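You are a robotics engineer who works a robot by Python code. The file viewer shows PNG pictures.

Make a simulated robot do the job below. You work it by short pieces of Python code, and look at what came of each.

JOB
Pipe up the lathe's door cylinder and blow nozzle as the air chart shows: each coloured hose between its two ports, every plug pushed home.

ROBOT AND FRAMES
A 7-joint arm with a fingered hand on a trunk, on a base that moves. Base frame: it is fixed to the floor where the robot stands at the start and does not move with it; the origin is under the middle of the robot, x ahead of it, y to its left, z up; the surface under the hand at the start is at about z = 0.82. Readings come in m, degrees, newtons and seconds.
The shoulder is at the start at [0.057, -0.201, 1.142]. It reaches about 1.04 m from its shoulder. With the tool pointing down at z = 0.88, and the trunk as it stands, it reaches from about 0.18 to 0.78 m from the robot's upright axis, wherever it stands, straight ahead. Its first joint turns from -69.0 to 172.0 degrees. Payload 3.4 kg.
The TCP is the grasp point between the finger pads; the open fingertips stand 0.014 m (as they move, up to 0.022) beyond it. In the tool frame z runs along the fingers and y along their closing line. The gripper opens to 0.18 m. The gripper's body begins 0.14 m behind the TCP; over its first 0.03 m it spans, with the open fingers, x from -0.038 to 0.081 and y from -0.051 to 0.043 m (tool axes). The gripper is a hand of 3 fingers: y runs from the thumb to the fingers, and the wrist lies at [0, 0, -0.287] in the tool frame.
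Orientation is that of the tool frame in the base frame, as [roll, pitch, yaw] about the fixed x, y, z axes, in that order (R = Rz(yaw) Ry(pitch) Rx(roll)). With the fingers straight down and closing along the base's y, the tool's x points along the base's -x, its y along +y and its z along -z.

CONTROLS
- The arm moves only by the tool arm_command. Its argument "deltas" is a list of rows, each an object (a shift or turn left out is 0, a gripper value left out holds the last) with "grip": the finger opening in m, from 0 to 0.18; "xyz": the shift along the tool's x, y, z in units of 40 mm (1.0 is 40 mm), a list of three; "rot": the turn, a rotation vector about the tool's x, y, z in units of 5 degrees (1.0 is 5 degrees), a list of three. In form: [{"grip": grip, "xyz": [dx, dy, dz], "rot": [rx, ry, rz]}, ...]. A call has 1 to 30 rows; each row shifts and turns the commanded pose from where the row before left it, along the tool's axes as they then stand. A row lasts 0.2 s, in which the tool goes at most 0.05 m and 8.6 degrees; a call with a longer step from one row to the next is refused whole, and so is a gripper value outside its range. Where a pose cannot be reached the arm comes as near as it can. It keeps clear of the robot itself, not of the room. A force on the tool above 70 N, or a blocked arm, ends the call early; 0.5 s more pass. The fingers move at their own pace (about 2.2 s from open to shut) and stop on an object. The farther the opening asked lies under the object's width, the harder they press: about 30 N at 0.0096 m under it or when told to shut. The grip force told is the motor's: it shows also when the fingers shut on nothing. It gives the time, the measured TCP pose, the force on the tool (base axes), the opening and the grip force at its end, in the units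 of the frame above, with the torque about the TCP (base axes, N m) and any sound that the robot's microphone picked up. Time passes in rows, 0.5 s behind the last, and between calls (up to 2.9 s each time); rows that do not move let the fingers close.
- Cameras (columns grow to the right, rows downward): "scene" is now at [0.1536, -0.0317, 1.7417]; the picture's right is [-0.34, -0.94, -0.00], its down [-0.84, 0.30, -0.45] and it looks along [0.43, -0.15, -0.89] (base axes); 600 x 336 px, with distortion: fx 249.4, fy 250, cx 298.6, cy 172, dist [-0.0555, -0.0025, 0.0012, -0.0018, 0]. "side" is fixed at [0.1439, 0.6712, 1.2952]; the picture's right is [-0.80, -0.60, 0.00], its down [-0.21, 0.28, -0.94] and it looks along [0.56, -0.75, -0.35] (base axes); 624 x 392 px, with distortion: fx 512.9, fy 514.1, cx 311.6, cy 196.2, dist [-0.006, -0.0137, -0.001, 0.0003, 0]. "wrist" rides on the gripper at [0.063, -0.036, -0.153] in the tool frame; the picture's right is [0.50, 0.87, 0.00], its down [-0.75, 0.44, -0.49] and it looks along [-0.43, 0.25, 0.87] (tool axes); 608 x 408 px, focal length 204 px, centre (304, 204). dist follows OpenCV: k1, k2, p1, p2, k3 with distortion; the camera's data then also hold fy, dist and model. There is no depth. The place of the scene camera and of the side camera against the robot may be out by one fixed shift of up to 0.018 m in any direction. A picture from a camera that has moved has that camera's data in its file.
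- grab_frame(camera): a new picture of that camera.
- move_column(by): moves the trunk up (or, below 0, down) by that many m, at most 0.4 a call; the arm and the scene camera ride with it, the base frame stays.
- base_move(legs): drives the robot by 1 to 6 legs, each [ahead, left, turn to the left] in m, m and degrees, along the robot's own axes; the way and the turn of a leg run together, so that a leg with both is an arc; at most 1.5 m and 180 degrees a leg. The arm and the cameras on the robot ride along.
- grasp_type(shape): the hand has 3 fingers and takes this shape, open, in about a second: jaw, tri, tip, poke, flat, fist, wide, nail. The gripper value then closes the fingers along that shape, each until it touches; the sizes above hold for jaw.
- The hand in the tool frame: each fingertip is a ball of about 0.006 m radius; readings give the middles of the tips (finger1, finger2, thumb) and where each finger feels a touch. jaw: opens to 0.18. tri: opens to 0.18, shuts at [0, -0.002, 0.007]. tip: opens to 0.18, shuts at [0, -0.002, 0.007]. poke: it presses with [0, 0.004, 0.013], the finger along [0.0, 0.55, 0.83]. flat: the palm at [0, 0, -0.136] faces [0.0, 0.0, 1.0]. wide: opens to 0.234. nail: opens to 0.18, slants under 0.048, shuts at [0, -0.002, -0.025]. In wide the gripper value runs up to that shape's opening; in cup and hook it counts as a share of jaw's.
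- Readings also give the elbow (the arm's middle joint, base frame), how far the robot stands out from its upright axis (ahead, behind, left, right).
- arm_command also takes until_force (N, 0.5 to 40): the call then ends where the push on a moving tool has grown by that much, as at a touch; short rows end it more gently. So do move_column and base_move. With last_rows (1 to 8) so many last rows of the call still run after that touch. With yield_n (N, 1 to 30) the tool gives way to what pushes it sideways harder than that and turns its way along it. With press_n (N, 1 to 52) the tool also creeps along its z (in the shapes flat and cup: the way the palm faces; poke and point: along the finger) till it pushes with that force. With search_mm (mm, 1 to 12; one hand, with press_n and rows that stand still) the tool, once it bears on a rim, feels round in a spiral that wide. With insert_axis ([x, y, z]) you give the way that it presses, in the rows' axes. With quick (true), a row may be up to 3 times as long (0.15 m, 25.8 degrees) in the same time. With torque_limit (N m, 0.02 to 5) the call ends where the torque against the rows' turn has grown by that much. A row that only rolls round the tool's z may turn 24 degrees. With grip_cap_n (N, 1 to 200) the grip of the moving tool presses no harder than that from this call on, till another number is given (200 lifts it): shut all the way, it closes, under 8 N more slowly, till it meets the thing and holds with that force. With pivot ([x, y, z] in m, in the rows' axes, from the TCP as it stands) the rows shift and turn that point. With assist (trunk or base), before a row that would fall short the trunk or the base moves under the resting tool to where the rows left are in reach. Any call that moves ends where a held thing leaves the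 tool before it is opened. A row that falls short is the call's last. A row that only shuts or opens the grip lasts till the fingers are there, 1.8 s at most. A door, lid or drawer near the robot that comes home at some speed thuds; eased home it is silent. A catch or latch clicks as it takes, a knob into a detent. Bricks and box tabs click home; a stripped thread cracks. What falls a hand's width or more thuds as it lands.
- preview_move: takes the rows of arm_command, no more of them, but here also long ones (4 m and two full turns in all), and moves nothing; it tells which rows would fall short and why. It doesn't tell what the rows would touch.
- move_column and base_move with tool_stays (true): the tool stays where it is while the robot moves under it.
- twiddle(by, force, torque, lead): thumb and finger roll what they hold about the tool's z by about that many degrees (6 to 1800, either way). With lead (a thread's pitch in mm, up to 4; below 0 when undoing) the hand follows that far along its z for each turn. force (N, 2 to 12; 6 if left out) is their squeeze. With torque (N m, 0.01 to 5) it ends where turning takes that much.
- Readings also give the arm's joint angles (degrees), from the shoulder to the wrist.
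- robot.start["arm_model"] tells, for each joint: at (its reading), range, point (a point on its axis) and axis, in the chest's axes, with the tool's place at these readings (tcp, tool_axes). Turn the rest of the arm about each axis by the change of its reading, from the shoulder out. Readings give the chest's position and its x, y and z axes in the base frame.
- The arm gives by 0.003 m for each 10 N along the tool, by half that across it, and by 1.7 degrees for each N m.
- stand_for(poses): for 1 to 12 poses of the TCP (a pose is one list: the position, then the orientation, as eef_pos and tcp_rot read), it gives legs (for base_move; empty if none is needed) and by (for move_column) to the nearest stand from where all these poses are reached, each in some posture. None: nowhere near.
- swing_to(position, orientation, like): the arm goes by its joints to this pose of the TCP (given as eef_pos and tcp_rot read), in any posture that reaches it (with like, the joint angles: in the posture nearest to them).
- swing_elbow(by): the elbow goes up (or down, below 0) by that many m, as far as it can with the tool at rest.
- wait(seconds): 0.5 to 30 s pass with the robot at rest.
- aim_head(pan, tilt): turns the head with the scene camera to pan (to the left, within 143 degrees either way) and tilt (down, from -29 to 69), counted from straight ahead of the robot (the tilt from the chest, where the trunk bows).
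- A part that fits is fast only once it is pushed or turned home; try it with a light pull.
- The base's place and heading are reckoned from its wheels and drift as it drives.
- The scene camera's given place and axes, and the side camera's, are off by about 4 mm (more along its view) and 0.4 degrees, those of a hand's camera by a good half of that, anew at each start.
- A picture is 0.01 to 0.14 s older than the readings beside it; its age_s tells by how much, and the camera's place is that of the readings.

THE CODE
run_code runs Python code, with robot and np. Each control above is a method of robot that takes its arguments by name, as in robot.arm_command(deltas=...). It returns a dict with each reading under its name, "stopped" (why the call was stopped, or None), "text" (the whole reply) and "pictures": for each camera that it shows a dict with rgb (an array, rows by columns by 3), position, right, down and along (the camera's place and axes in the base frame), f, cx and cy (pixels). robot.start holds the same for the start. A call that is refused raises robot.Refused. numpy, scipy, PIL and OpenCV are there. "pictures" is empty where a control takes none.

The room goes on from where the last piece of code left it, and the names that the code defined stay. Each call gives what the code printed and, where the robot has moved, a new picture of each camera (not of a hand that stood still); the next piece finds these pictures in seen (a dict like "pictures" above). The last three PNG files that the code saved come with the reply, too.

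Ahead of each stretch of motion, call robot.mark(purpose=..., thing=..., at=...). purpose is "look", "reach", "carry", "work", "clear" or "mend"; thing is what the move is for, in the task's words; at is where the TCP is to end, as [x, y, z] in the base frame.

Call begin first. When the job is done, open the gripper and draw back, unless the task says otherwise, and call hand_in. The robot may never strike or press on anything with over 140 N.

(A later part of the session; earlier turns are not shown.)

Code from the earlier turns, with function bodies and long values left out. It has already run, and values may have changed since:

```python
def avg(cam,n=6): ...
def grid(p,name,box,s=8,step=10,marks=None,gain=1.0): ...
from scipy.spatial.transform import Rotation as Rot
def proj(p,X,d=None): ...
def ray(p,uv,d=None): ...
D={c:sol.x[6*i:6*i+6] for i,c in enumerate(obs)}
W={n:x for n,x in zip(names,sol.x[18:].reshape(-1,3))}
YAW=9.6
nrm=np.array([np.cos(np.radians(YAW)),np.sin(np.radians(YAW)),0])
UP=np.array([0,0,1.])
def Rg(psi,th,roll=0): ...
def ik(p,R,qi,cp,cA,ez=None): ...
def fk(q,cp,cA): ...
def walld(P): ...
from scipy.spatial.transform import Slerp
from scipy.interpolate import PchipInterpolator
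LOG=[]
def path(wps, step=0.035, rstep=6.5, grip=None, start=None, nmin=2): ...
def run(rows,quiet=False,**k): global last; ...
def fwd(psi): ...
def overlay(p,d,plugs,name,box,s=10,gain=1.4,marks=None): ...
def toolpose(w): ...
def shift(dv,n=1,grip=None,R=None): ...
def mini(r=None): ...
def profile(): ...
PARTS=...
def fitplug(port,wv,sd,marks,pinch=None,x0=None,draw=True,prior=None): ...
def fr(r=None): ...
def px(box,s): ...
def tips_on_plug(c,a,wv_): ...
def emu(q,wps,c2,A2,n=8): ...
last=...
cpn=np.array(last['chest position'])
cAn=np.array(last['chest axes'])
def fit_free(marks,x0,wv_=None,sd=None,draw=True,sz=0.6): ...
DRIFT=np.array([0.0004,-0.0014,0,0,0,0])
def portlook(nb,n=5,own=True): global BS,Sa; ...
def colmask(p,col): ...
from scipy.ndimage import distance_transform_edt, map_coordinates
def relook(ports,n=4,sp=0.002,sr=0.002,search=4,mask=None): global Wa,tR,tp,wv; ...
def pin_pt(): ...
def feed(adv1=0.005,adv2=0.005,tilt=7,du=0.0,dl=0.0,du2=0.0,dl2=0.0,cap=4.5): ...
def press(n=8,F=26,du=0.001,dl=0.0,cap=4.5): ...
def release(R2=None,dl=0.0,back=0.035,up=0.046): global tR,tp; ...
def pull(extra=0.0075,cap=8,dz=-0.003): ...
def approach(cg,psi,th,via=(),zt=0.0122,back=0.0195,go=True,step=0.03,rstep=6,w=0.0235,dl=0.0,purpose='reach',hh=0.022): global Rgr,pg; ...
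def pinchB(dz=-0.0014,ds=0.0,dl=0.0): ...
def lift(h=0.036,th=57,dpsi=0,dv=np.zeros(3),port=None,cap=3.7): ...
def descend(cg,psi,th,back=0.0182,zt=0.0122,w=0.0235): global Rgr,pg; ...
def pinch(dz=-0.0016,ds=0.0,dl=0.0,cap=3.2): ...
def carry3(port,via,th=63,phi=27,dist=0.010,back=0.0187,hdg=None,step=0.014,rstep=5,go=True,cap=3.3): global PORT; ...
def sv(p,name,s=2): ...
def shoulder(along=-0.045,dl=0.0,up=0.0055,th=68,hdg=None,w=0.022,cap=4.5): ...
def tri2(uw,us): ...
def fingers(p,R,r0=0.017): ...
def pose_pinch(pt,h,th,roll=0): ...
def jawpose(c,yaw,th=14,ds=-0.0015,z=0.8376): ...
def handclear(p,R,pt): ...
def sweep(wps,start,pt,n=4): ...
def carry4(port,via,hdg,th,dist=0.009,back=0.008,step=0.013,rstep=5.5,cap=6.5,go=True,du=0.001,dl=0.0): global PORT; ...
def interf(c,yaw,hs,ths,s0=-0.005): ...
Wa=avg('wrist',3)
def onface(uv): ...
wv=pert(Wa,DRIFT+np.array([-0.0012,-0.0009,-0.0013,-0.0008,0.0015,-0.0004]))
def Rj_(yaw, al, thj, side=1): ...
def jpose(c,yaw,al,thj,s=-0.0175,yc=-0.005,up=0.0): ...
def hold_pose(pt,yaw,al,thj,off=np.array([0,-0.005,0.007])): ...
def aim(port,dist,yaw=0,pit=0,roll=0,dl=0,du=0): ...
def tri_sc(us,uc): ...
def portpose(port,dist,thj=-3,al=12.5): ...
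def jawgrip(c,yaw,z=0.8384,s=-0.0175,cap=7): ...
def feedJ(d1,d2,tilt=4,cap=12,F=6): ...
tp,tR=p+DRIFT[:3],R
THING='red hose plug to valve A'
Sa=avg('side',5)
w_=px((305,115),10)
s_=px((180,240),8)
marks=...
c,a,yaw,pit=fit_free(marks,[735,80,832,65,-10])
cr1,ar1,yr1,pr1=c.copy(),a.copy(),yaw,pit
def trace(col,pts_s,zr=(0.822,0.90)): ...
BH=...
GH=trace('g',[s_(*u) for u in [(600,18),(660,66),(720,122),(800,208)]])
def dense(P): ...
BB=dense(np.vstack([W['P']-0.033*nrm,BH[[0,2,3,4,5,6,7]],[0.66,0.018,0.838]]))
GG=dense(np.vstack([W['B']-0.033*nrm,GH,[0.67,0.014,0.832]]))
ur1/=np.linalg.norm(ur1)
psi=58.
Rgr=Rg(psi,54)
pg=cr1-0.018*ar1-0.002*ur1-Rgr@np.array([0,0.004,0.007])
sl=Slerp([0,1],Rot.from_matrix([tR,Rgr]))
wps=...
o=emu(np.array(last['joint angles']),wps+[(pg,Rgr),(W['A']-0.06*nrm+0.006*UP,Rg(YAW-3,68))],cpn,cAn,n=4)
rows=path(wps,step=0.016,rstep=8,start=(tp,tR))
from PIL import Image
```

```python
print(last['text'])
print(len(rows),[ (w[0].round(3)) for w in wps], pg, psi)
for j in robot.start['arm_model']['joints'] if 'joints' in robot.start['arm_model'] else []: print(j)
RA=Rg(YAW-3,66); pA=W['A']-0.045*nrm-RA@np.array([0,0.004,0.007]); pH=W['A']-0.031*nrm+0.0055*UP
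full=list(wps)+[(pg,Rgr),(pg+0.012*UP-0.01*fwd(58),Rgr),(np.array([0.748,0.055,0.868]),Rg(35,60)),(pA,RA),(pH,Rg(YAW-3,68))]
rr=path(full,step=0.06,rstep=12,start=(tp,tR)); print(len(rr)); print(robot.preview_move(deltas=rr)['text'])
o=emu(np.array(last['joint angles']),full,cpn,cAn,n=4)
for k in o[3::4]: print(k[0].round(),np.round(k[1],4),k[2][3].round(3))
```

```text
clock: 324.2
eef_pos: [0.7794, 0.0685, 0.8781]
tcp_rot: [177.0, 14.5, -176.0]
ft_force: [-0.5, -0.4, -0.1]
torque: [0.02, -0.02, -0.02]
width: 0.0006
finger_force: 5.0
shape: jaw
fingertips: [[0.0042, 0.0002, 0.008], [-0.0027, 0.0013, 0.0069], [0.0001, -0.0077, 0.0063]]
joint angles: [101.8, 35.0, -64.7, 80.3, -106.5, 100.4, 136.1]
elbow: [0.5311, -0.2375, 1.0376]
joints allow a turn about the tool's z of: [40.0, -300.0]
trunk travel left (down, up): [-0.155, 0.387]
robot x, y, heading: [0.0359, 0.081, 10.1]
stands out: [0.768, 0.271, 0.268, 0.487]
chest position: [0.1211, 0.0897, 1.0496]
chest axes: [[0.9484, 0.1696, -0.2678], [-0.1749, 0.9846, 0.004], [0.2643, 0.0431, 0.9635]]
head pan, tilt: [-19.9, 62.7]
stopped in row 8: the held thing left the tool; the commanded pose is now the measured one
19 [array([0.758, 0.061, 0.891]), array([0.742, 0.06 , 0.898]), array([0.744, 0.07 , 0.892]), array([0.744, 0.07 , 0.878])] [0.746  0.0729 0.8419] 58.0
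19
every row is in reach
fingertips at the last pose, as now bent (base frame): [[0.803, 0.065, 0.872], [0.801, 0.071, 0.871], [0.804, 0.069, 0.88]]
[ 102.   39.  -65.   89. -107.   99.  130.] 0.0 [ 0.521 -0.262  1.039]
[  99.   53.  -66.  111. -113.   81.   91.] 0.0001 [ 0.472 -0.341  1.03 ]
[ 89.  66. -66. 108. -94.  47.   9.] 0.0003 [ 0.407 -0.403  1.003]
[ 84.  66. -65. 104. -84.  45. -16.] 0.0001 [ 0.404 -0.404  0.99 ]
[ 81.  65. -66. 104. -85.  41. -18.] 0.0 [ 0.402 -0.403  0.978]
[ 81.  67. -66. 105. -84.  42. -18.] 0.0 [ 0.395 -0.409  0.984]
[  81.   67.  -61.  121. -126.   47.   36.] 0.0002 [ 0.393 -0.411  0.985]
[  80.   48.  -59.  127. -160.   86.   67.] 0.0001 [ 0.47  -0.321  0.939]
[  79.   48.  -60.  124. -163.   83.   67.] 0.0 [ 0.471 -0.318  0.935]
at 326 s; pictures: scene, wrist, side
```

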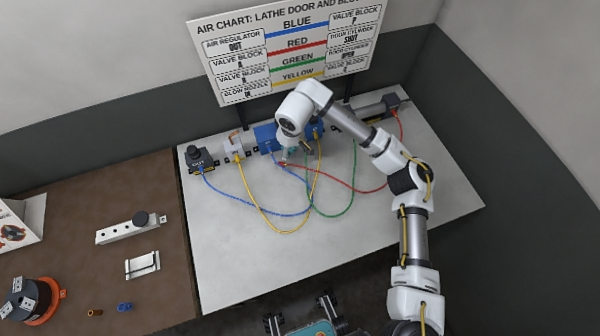

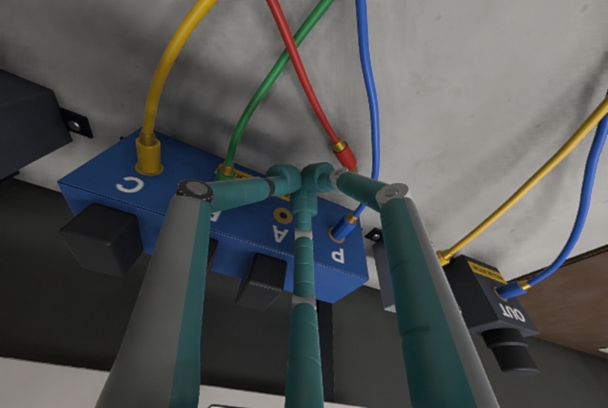

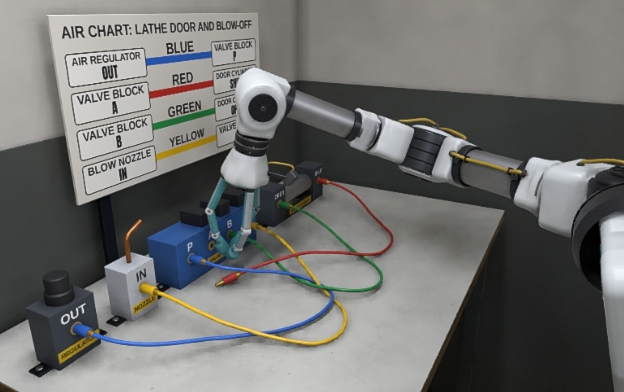

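```python
rows=path(wps,step=0.02,rstep=6.5,start=(tp,tR)) if False else rows
rows[6]['grip']=0.025
t=robot.preview_move(deltas=rows)['text']; print(t)
robot.mark(purpose='mend',thing=THING,at=[float(v) for v in pg])
run(rows,quiet=True,grip_cap_n=3); mini(); print(last['joint angles'],last['elbow'],fr())
relook(['A','P','B'],n=4); Sa=avg('side',4)
print(tp,pg)
u=proj(wv,cr1,D['wrist'])[0]; overlay(wv,D['wrist'],[(cr1,ar1)],'a.png',(u[0]-50,u[1]-55,u[0]+50,u[1]+45),s=8,gain=1.5)
u=proj(Sa,cr1,D['side'])[0]; overlay(Sa,D['side'],[(cr1,ar1)],'b.png',(u[0]-45,u[1]-45,u[0]+75,u[1]+20),s=8,gain=1.3)
```

```text
every row is in reach
fingertips at the last pose, as now bent (base frame): [[0.752, 0.076, 0.872], [0.745, 0.078, 0.872], [0.75, 0.081, 0.88]]
330.4 w 0.0257 F 0.0 ft [0.3, 0.2, -0.3] tips [[16.1, 10.4, 6.9], [-16.5, 9.5, 7.0], [0.3, -18.6, 7.1]] touch None None
[85.6, 65.5, -66.3, 105.3, -84.6, 44.5, -15.0] [0.4044, -0.4059, 0.9942] [ 0.3  0.1 -0.3]
A [0.8 0.4] 5.6; P unusable; B [0.4 0.7] 9.3; pert [ 0.0003 -0.0001 -0.001   0.0001  0.0003 -0.0013] res [ 0.1 -0.8  0.   0.6]
[0.7453 0.0706 0.8778] [0.746  0.0729 0.8419]
at 330 s; pictures: scene, wrist, side, a.png, b.png
```

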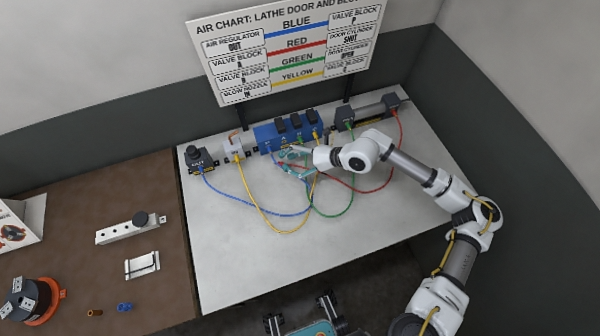

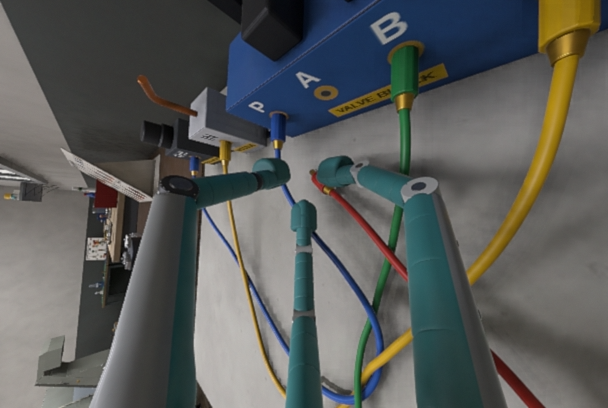

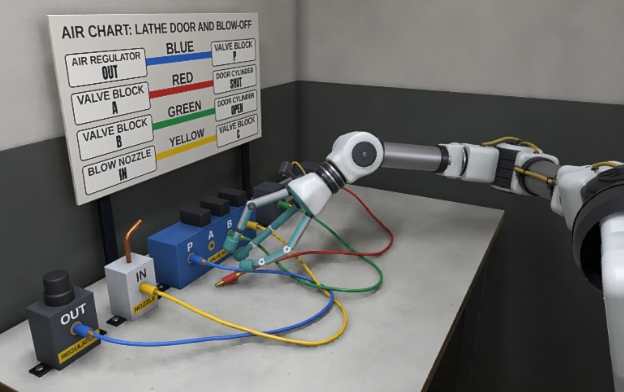

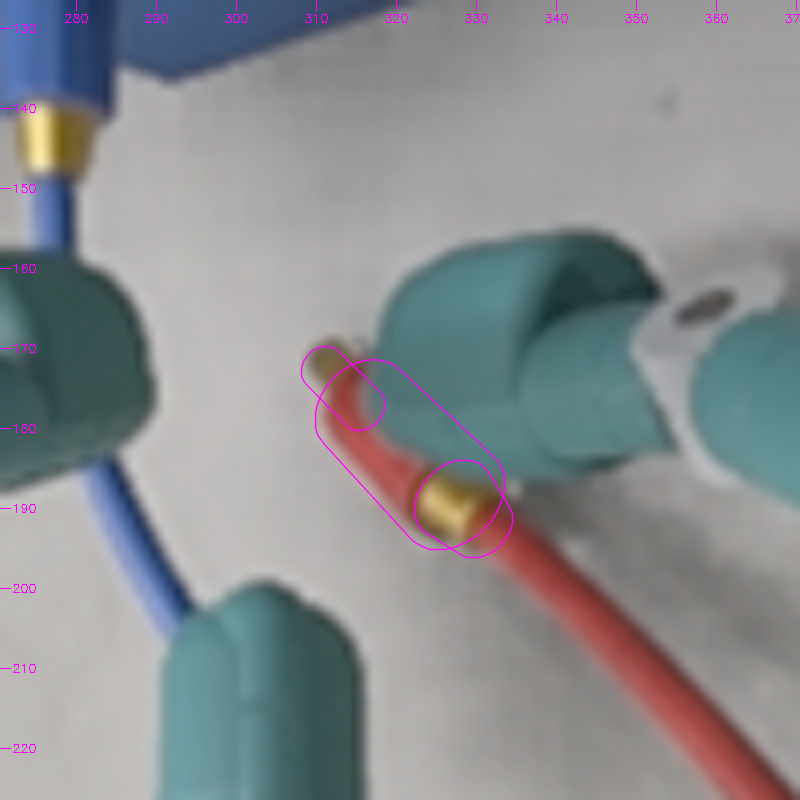

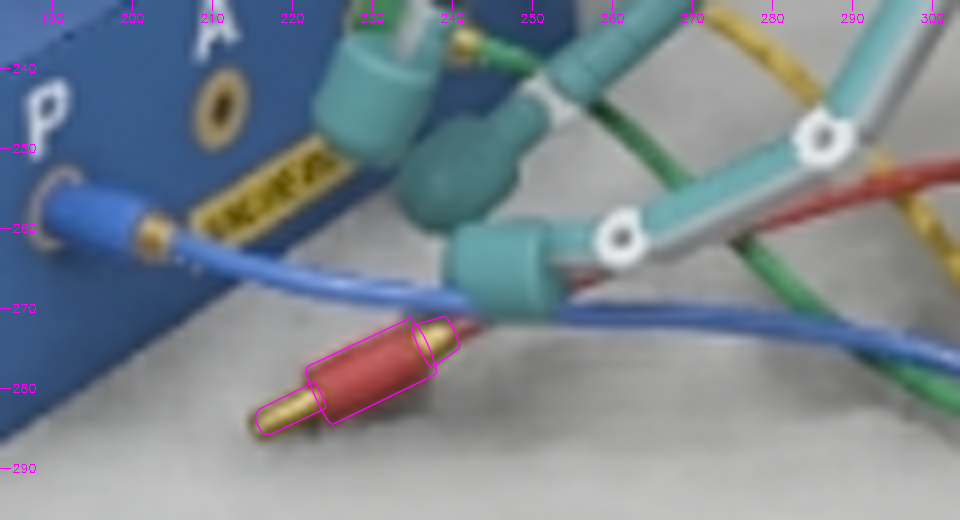

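```python
am=robot.start['arm_model']; print({k:v for k,v in am.items()} if isinstance(am,dict) else am)
q0=np.array(last['joint angles']); p0,R0,P0,_=fk(q0,cpn,cAn); print(p0,P0[3])
```

```text
{'at': [131.37, 41.21, -86.75, 89.07, -62.82, 115.15, 144.76], 'range': [[-66.0, 170.0], [-23.0, 147.0], [-147.0, 147.0], [2.0, 144.0], [-164.0, 164.0], [-115.0, 115.0], [-172.0, 172.0]], 'point': [[0.0159, -0.1214, 0.0007], [0.0159, -0.1963, 0.001], [0.0808, -0.2722, 0.059], [0.2469, -0.425, 0.2094], [0.3174, -0.3621, 0.2803], [0.3758, -0.1446, 0.3899], [0.3829, -0.145, 0.3354]], 'axis': [[-0.0005, -1.0, 0.0041], [0.6636, -0.0034, -0.7481], [0.5624, -0.6571, 0.5018], [-0.6905, -0.0394, 0.7223], [0.4639, 0.742, 0.484], [-0.8091, 0.5774, -0.1096], [0.1294, -0.0069, -0.9916]], 'slides': [False, False, False, False, False, False, False], 'tcp': [0.413, -0.1466, 0.1051], 'tool_axes': [[-0.9916, 0.0005, -0.1294], [0.0014, 1.0, -0.0068], [0.1294, -0.0069, -0.9916]]}
[0.565  0.0193 1.0379] [ 0.4839 -0.2786  1.1817]
at 330 s; pictures: none, as the robot has not moved
```

```python
q0=np.array(am['at'],float)
qn=np.array(last['joint angles']); p_,R_,P_,_=fk(qn,cpn,cAn); print(p_,last['eef_pos'],P_[3],last['elbow'])
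full=[(pg,Rgr),(pg+0.012*UP-0.01*fwd(58),Rgr),(np.array([0.748,0.055,0.868]),Rg(35,60)),(pA,RA),(pH,Rg(YAW-3,68))]
for dz in [0,0.04,0.08,0.12,0.16]:
    q=qn.copy()
    for e in np.linspace(0,dz,6): q,err=ik(p_,R_,q,cpn,cAn,ez=P_[3,2]+e)
    o=emu(q,full,cpn,cAn,n=4)
    print(dz,q.round(),fk(q,cpn,cAn)[2][3].round(3),'->',o[3][0].round(),o[-1][0].round(),o[-1][2][3].round(3),'minwall %.3f'%min(walld(k[2][3]) for k in o),'min j6 %.0f'%min(abs(k[0][5]) for k in o))
```

```text
[0.7401 0.0766 0.8805] [0.7461, 0.0722, 0.878] [ 0.4058 -0.4027  0.9929] [0.4044, -0.4059, 0.9942]
0 [ 86.  66. -66. 105. -85.  44. -15.] [ 0.406 -0.403  0.993] -> [ 82.  65. -68. 104. -85.  41. -18.] [  80.   48.  -61.  124. -163.   83.   68.] [ 0.471 -0.318  0.939] minwall 0.195 min j6 39
0.04 [101.  67. -86. 105. -79.  37. -17.] [ 0.405 -0.407  1.033] -> [ 97.  67. -87. 104. -78.  34. -20.] [  94.   49.  -77.  124. -160.   81.   78.] [ 0.483 -0.322  0.997] minwall 0.193 min j6 33
0.08 [ 118.   67. -107.  106.  -71.   30.  -20.] [ 0.404 -0.407  1.073] -> [ 113.   67. -108.  104.  -71.   26.  -23.] [ 107.   49.  -92.  123. -157.   79.   87.] [ 0.49  -0.316  1.052] minwall 0.195 min j6 26
0.12 [ 132.   64. -127.  107.  -61.   23.  -26.] [ 0.404 -0.401  1.112] -> [ 127.   64. -126.  105.  -60.   20.  -30.] [ 118.   46. -105.  123. -155.   76.   95.] [ 0.494 -0.304  1.099] minwall 0.202 min j6 16
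0.16 [ 144.   60. -144.  109.  -44.   15.  -40.] [ 0.403 -0.389  1.152] -> [ 136.   61. -141.  107.  -44.   13.  -44.] [ 121.   45. -108.  123. -155.   76.   97.] [ 0.494 -0.299  1.111] minwall 0.208 min j6 9
at 330 s; pictures: none, as the robot has not moved
```

```python
robot.mark(purpose='mend',thing=THING,at=[float(v) for v in pg])
last=robot.swing_elbow(by=0.07); LOG.append(last); print(last['joint angles'],last['elbow'],last['eef_pos'],last['stopped'])
relook(['A','B'],n=3); print(tp)
rows=path([(pg+0.018*UP-0.002*fwd(psi),Rgr),(pg+0.007*UP,Rgr),(pg,Rgr)],step=0.010,start=(tp,tR))
t=robot.preview_move(deltas=rows)['text']; print(len(rows),t.split('\n')[0])
if t.startswith('every'):
    run(rows+[{},{}],quiet=True,grip_cap_n=3); mini(); print('mean',last.get('mean force'),last['joint angles'])
    relook(['A','B'],n=4); Sa=avg('side',4); print(tp,pg)
    tips_on_plug(cr1,ar1,wv)
    u=proj(wv,cr1,D['wrist'])[0]; overlay(wv,D['wrist'],[(cr1,ar1)],'a.png',(u[0]-45,u[1]-40,u[0]+45,u[1]+50),s=9,gain=1.5)
    u=proj(Sa,cr1,D['side'])[0]; overlay(Sa,D['side'],[(cr1,ar1)],'b.png',(u[0]-45,u[1]-45,u[0]+75,u[1]+20),s=8,gain=1.3)
```

```text
[110.5, 67.0, -99.0, 105.3, -74.4, 32.8, -18.5] [0.403, -0.4073, 1.0586] [0.7465, 0.0723, 0.8778] None
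A [0.7 0.4] 5.3; B [0.3 0.7] 8.6; pert [ 0.0002 -0.0001 -0.0009  0.0002  0.0003 -0.0013] res [ 0.  -0.8  0.1  0.6]
[0.7455 0.0707 0.8776]
5 every row is in reach
334.2 w 0.0247 F 0.1 ft [1.7, 0.6, 4.4] tips [[15.6, 8.4, 7.6], [-16.5, 9.5, 7.0], [0.3, -18.6, 7.1]] touch None None
mean [1.35, 0.7, 4.65] [106.9, 66.4, -99.6, 104.6, -75.9, 29.8, -19.7]
A [-1.4  1.7] 6.4; B unusable; pert [-0.001   0.0002 -0.0006 -0.0002  0.0006  0.0005] res [0.  0.1]
[0.7474 0.0724 0.8436] [0.746  0.0729 0.8419]
tips on plug (s,left,up) [[-21.3, -16.7, -5.0], [-18.3, 15.3, -4.9], [-9.8, -3.4, 20.5]]
at 334 s; pictures: scene, wrist, side, a.png, b.png
```

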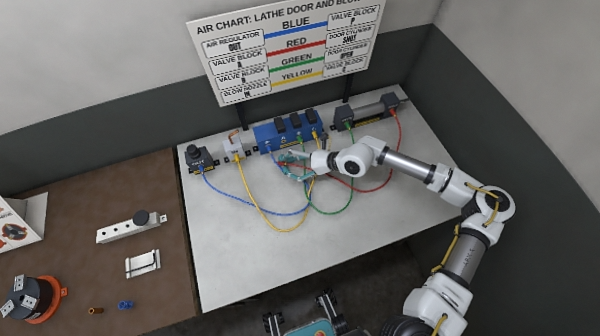

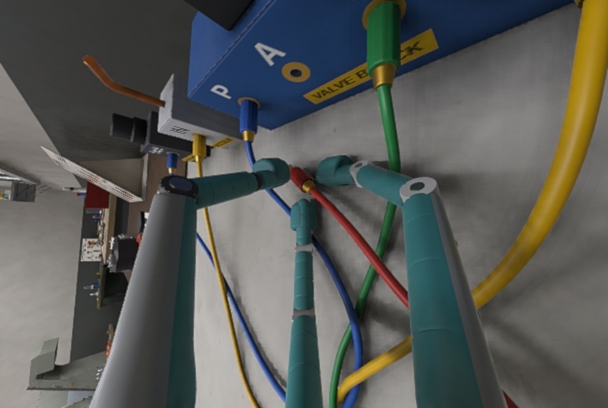

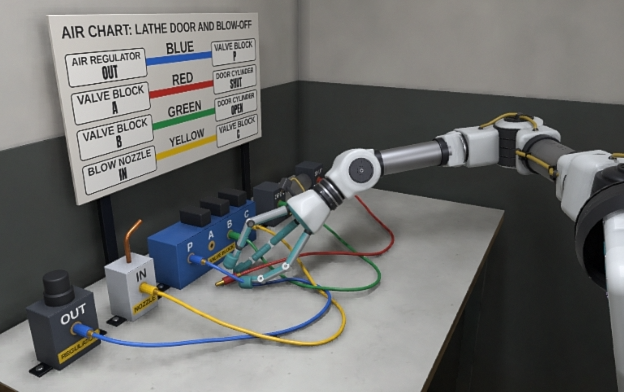

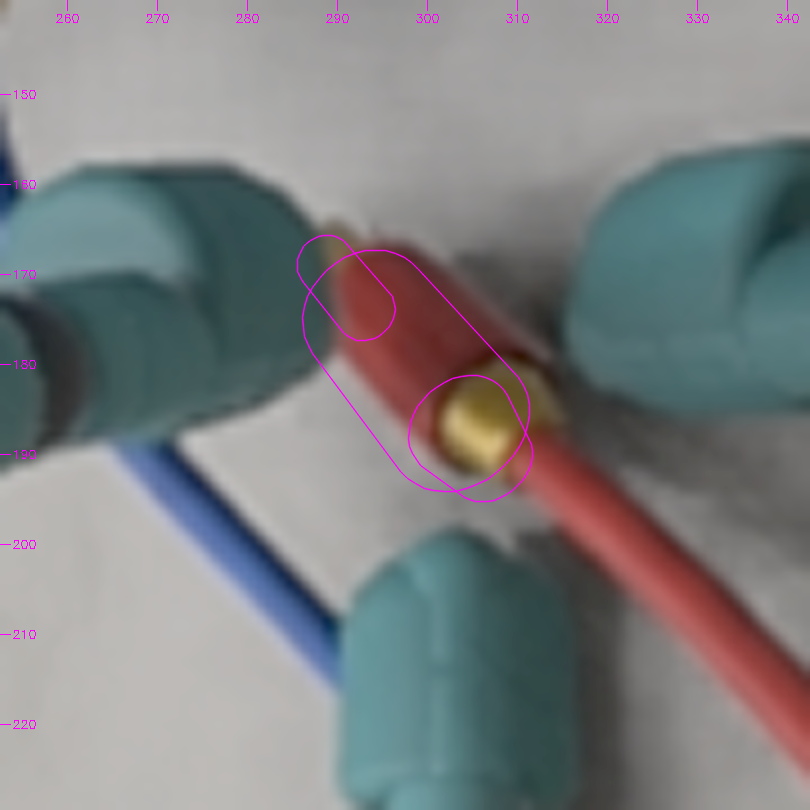

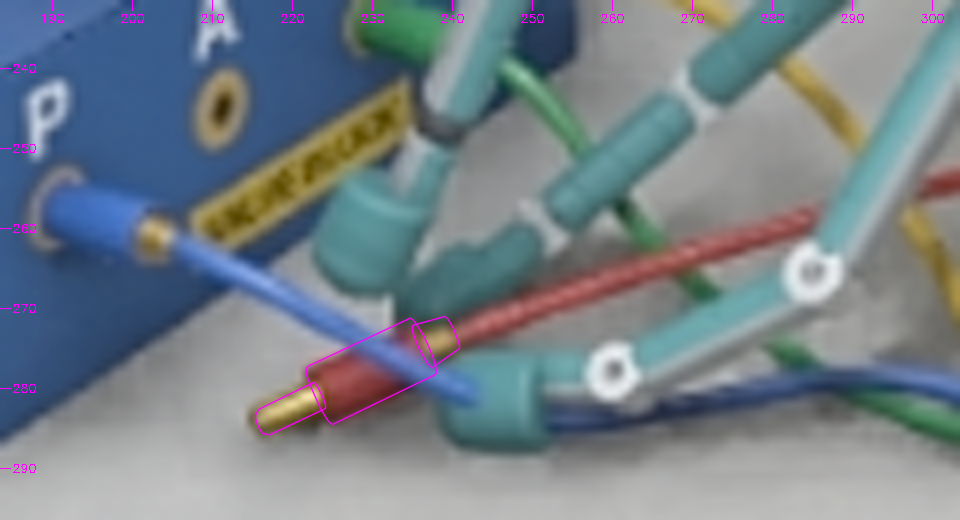

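```python
print(PARTS, profile())
grid(Wa,'a.png',(280,155,330,205),s=18,step=5,gain=1.6)
grid(Sa,'b.png',(208,260,256,292),s=20,step=4,gain=1.3)
print(last['eef_pos'],last['tcp_rot'],last['torque'],DRIFT, toolpose(Wa)[0])
```

```text
{'body': [(0.013, 0.00655), (0.0124, 0.00715), (-0.0124, 0.00715), (-0.013, 0.00655)], 'pin': [(0.027999999999999997, 0.0022), (0.026799999999999997, 0.0032), (0.013, 0.0032)], 'fer': [(-0.013, 0.00535), (-0.0204, 0.0041)]} [(0.027999999999999997, 0.0022), (0.026799999999999997, 0.0032), (0.013, 0.0032), (0.013, 0.00715), (-0.013, 0.00715), (-0.013, 0.00535), (-0.0204, 0.0041)]
[0.7478, 0.0733, 0.8438] [-126.3, -0.2, -32.0] [-0.25, -0.04, 0.03] [ 0.0004 -0.0014  0.      0.      0.      0.    ] [0.7481 0.0737 0.8443]
at 334 s; pictures: a.png, b.png
```

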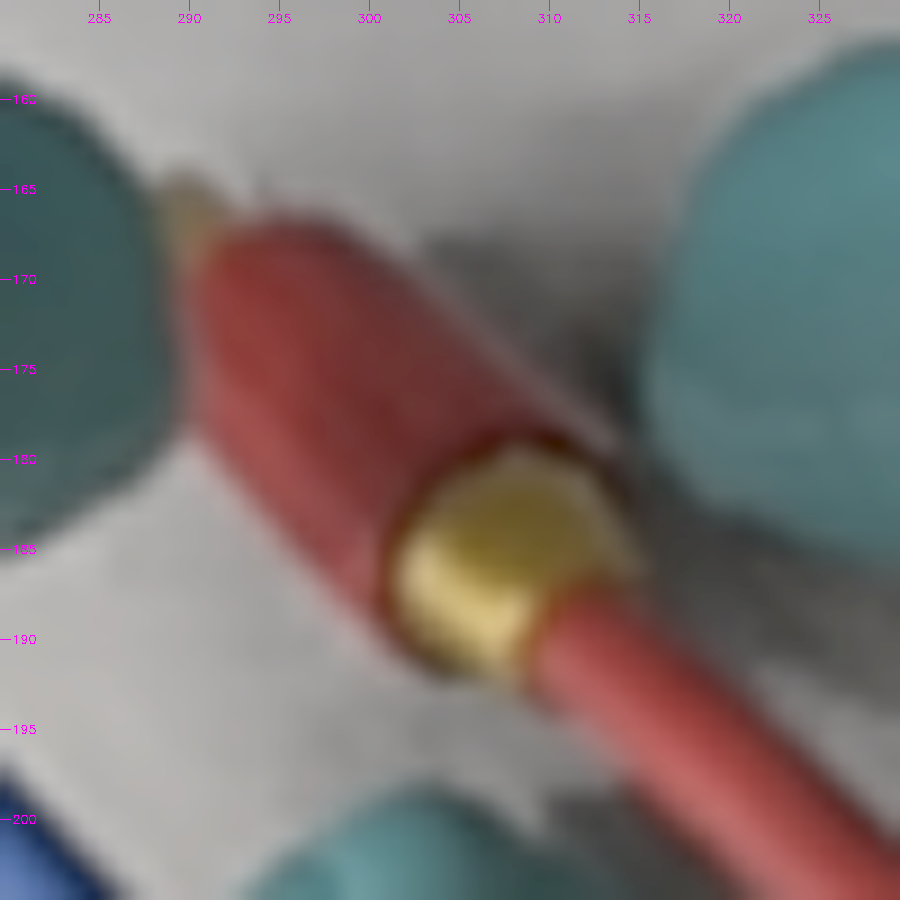

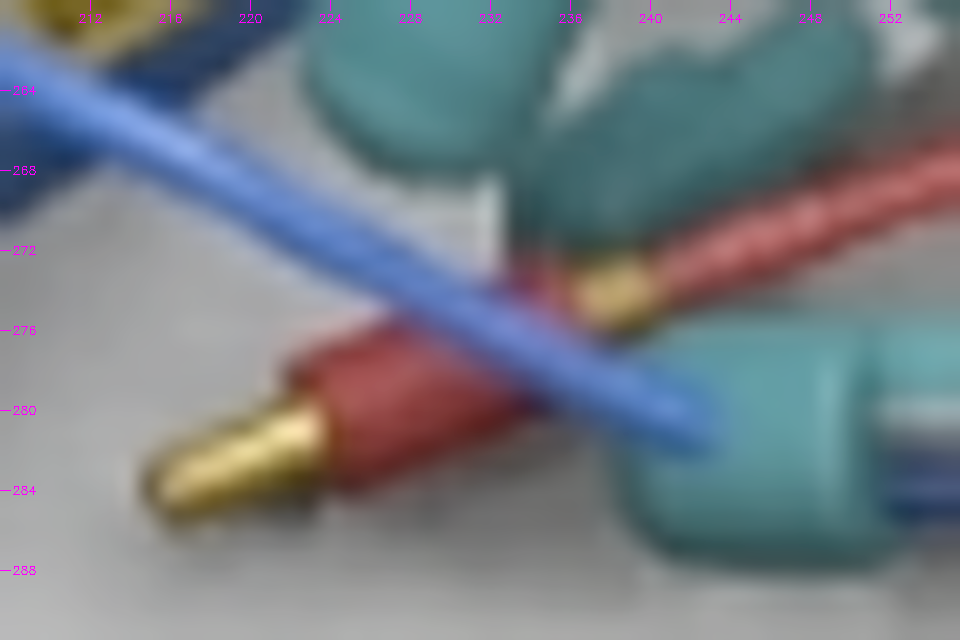

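```python
marks=[('w','body',(303,170.3)),('w','body',(309,176)),('w','body',(293,181.7)),('w','body',(298,187.5)),('w','body',(296,166.4)),('w','pin',(289.5,164.0)),('w','fer',(301,186)),('w','fer',(308,178.7)),('w','fer',(315,186)),('w','fer',(307,193)),
('s','pin',(214.7,283.7)),('s','pin',(220,284.3)),('s','pin',(219,280.3)),('s','body',(225,275.9)),('s','body',(229,282.4)),('s','body',(221.6,278.5)),('s','fer',(239,272.2)),('s','fer',(239,276.0))]
c_,a_,y_,p_=fit_free(marks,[755.2,92,832.1,65,-14],sz=1.0)
o=tips_on_plug(c_,a_,wv)
for sep,yy in [(0.019,0.005),(0.019,0.004)]:
    T=np.array([[sep/2,yy,0.007],[-sep/2,yy,0.007],[0,-0.012,0.007]])@tR.T+tp-c_
    l=np.cross(UP,a_); l/=np.linalg.norm(l); u=np.cross(a_,l); print((np.stack([T@a_,T@l,T@u],1)*1000).round(1).tolist())
```

```text
centre,yaw,pitch [757.2  91.4 830.8  67.1 -10.7] res [-0.9 -1.8 -0.1 -0.7 -1.1 -0.2 -1.4  0.6 -0.   0.7  0.8  2.1  0.6  0.5  0.7 -0.6 -0.2 -0.3 -0.6 -1.2]
tips on plug (s,left,up) [[-22.5, -14.0, -2.6], [-18.6, 17.9, -2.5], [-9.1, -1.2, 22.3]]
[[-20.7, -8.2, 0.9], [-17.7, 10.6, 1.4], [-12.0, -0.3, 16.4]]
[[-20.2, -8.3, 1.8], [-17.3, 10.5, 2.3], [-12.0, -0.3, 16.4]]
at 334 s; pictures: a.png, b.png
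```

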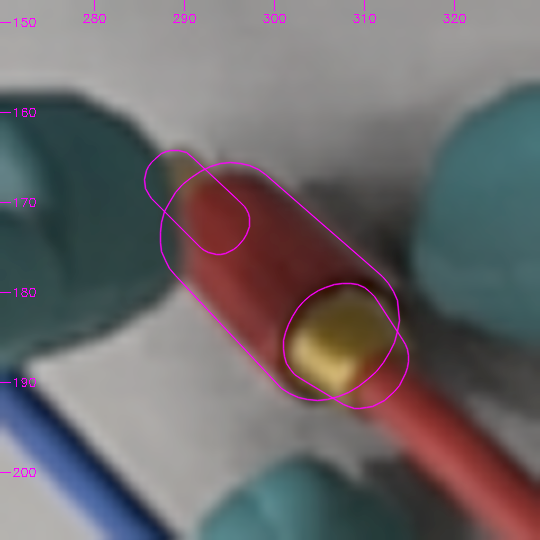

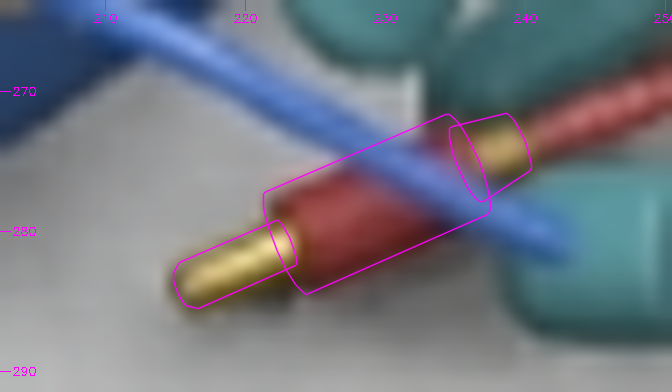

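```python
via=[((0.746,0.066,0.852),47,56),((0.753,0.058,0.864),26,61)]
carry4('A',via,YAW-6,65,dist=0.009,back=0.019,du=-0.001,go=False)
l=np.cross(UP,fwd(psi)); d=0.0007*fwd(psi)-0.001*l
robot.mark(purpose='mend',thing=THING,at=[float(v) for v in pg])
run(shift(-0.002*UP+d,1,grip=0.019)+shift(-0.0022*UP,1,grip=0.013)+[{'grip':0.0},{},{}],quiet=True,grip_cap_n=4.5); mini()
T_=np.array(last['fingertips']); sep=T_[0,0]-T_[1,0]; print('sep',round(sep*1000,1))
Wg=avg('wrist',1); grid(Wg,'c.png',(265,150,345,215),s=11,step=5,gain=1.6)
if 0.0165<sep<0.0212 and last['finger_force']>1.5:
    ok=carry4('A',via,YAW-6,65,dist=0.009,back=0.019,du=-0.001,cap=4.5,step=0.012,rstep=6)
    portlook(['P','B'],n=2,own=False)
```

```text
12 [0.765 0.061 0.876] every row is in reach | emu [ 104.   48.  -86.  126. -154.   87.   86.] min wall 0.198 min elbow z 1.04
336.0 w 0.0131 F 4.2 ft [-0.7, -1.2, 3.4] tips [[9.1, 2.6, 5.5], [-9.2, 4.3, 6.1], [0.5, -10.9, 5.5]] touch [[0.0034, 0.0016, 0.0065], [-0.0054, 0.0037, 0.0071], [0.0005, -0.0072, 0.0079]] None
sep 18.3
12 [0.765 0.061 0.876] every row is in reach | emu [ 104.   48.  -86.  126. -154.   87.   86.] min wall 0.198 min elbow z 1.04
339.1 w 0.0082 F 4.2 ft [-0.8, 0.8, -1.3] tips [[8.8, 2.3, 7.0], [-8.7, 4.1, 6.8], [0.3, -7.2, 6.2]] touch [[0.0039, 0.0021, 0.0068], [-0.0053, 0.0029, 0.0088], [0.0004, -0.0031, 0.0089]] None
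[-0.7  0.9 -1.3] [108.6, 46.9, -91.7, 127.1, -153.0, 86.5, 89.3]
P unusable; B [-0.   1.9] 4.2; pert [-0.0006 -0.     -0.0012 -0.0001  0.0012  0.    ] res [0.2 0.1]
TCP from port [-61.2   0.    4.5] ring px wrist [282.2 161. ] side [211.2 245.1]
side box (202, 234, 240, 258, 21)
at 339 s; pictures: scene, wrist, side, c.png, a.png, b.png
```

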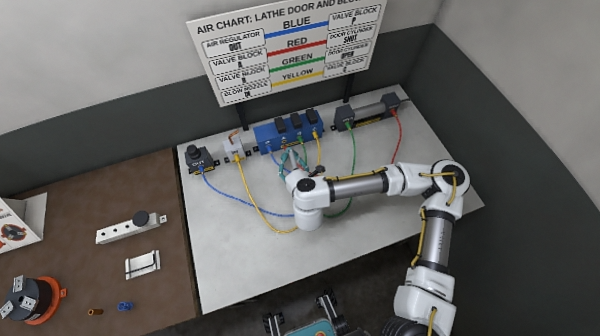

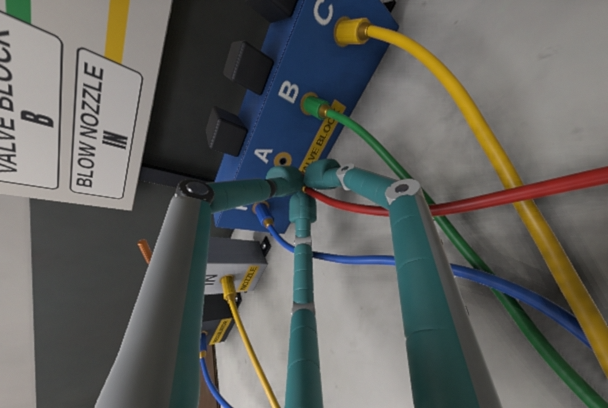

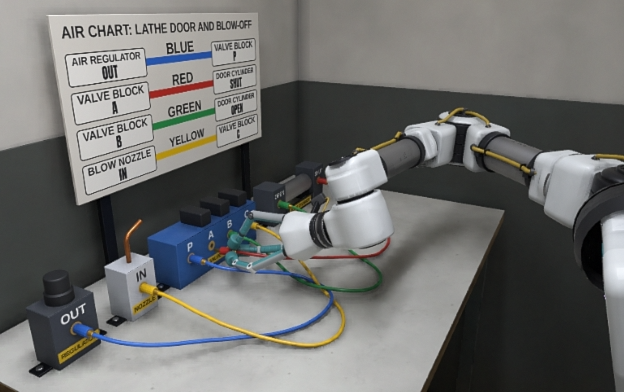

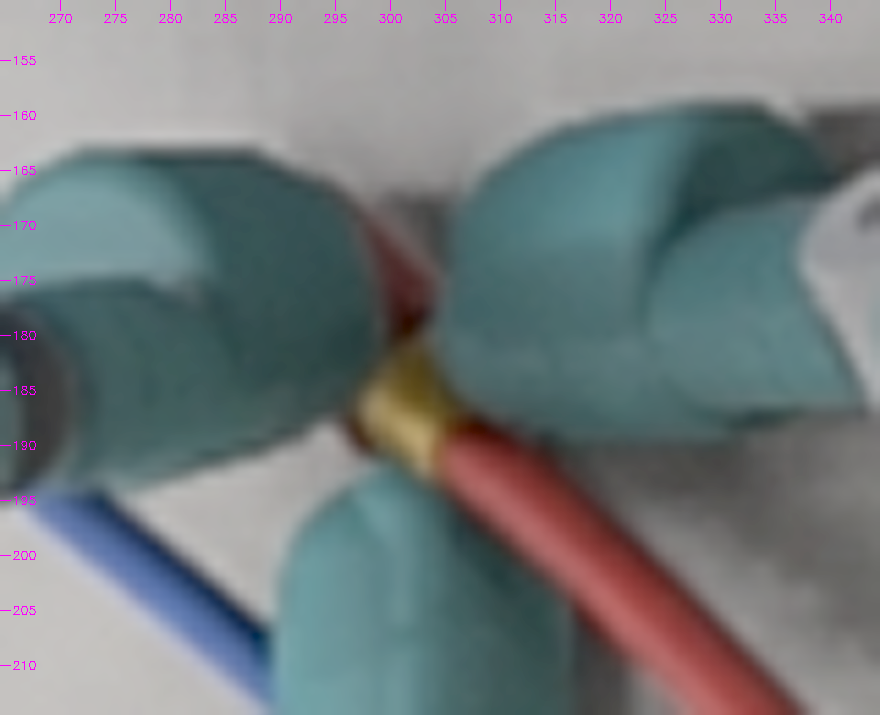

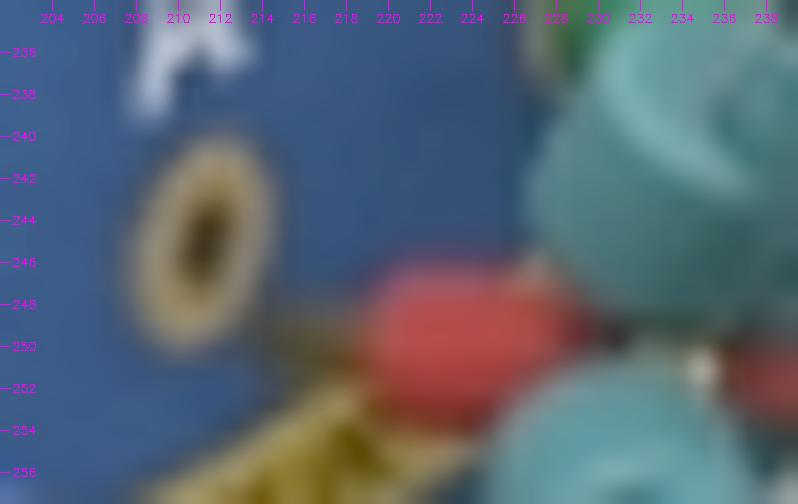

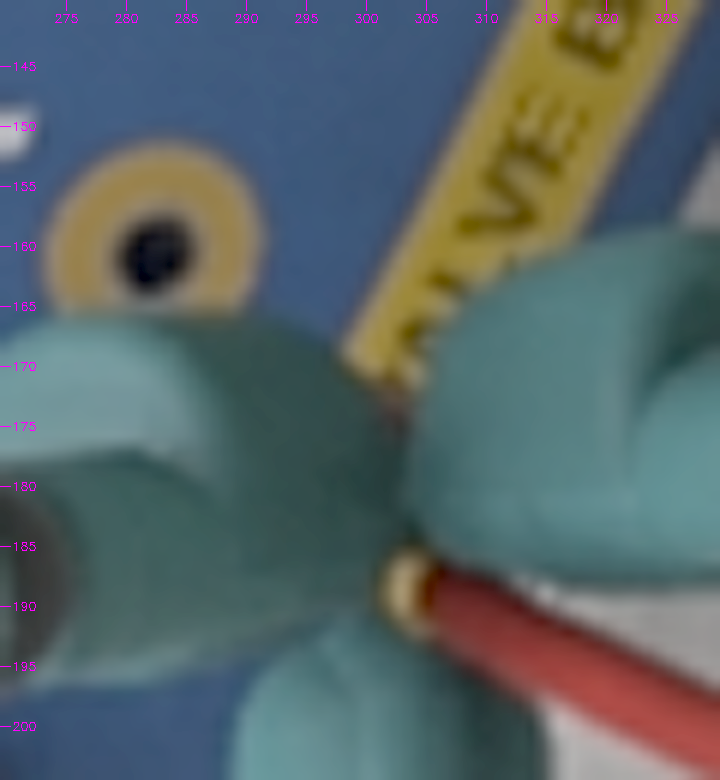

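```python
marks=[('s','pin',(213.4,249.3),0.7),('s','pin',(217,248.0),0.5),('s','pin',(217,251.8),0.7),('s','body',(223,246.2),0.3),('s','body',(222,254.1),0.4),('s','body',(218.7,250),0.4),('s','pt',(235.6,251.2),-20.4,0.7),
('w','pt',(306.0,189.3),-20.4,1.0),('w','fer',(301.3,188.5),0.8)]
x,c_,a_=fitplug('A',wv,Sa,marks,pinch=None,x0=[-10,8,-6,12,0.])
tips_on_plug(c_,a_,wv)
Tt=np.array(last['touch'])@tR.T+tp-c_; l=np.cross(UP,a_); l/=np.linalg.norm(l); u=np.cross(a_,l); print((np.stack([Tt@a_,Tt@l,Tt@u],1)*1000).round(1))
print(last['clock'])
grid(Sa,'c.png',(195,225,300,285),s=10,step=10,gain=1.3)
```

```text
tip along,left,up [mm], yaw,pitch [-7.8  0.8 -6.7  1.6 -6.4] +- [0.9 2.2 1.2 3.1 1.7] res [ 0.1 -0.4  0.5 -0.4  0.7  0.8  0.2  0.2 -0.3  0.8  0.3 -1.7 -1.4]
tips on plug (s,left,up) [[-21.5, -8.7, 0.6], [-20.0, 8.8, -0.7], [-18.2, -0.7, 10.1]]
[[-21.   -3.8   1. ]
 [-18.2   5.2  -0.2]
 [-17.   -0.9   5.3]]
339.1
at 339 s; pictures: a.png, b.png, c.png
```

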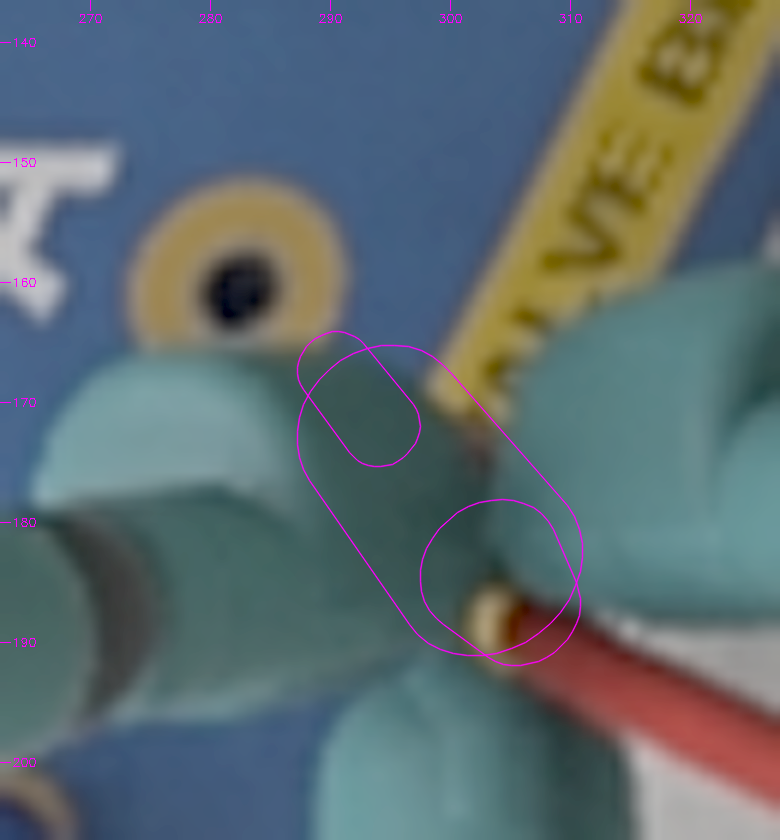

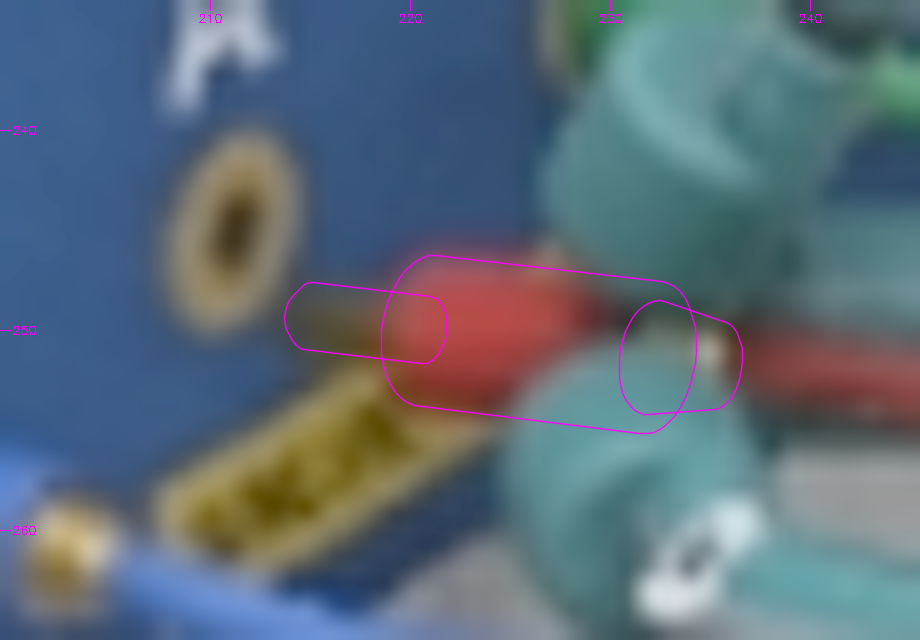

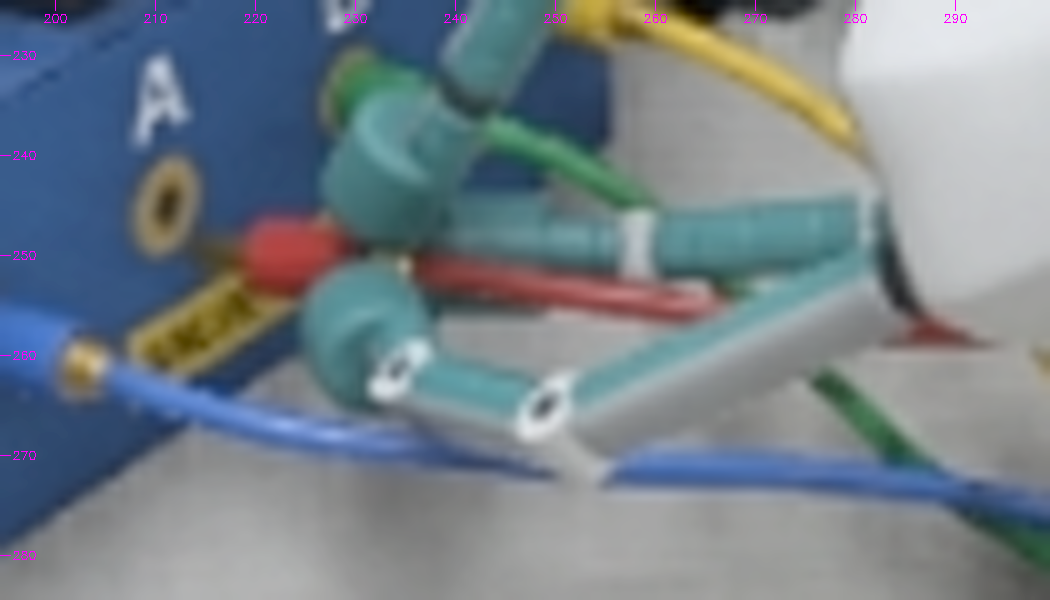

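```python
r=robot.grab_frame(camera='scene'); print(r['text'][:300])
Sc=avg('scene',8); Sa=avg('side',6); relook(['A','B'],n=6)
print(robot.grab_frame(camera='side')['text'][:200])
u=proj(Sc,W['A'],D['scene'])[0]; print(u)
grid(Sc,'a.png',(u[0]-20,u[1]-12,u[0]+22,u[1]+22),s=24,step=4,gain=1.3)
grid(Wa,'b.png',(280,155,335,210),s=18,step=5,gain=2.0)
grid(Sa,'c.png',(204,238,246,262),s=24,step=2,gain=1.4)
print(Wa['rgb'][168:180,298:307,0].astype(int)-Wa['rgb'][168:180,298:307,1].astype(int))
```

```text
taken
A [-0.5  1.7] 5.5; B [-0.   1.9] 4.0; pert [-0.001  -0.0001 -0.001   0.0002  0.0012 -0.    ] res [-0.4  0.2  0.6  0. ]
taken
[283.5097 141.2152]
[[ -2  10  19  22  20  16  10  -1 -14]
 [ -2  10  18  21  19  16   9  -3 -18]
 [ -5   5  14  18  17  16   8  -5 -20]
 [-12  -3   6  12  14  13   6  -8 -22]
 [-15 -11  -3   5  10   9   1 -13 -24]
 [-17 -15  -9   0   6   6  -3 -16 -25]
 [-17 -16 -12  -4   3   3  -5 -18 -27]
 [-17 -16 -13  -7  -2  -1  -8 -18 -26]
 [-17 -16 -14 -11  -7  -6 -12 -21 -26]
 [-17 -15 -14 -12 -10 -11 -16 -22 -26]
 [-16 -15 -15 -14 -12 -14 -18 -22 -26]
 [-16 -16 -15 -13 -13 -15 -19 -23 -25]]
at 339 s; pictures: a.png, b.png, c.png
```

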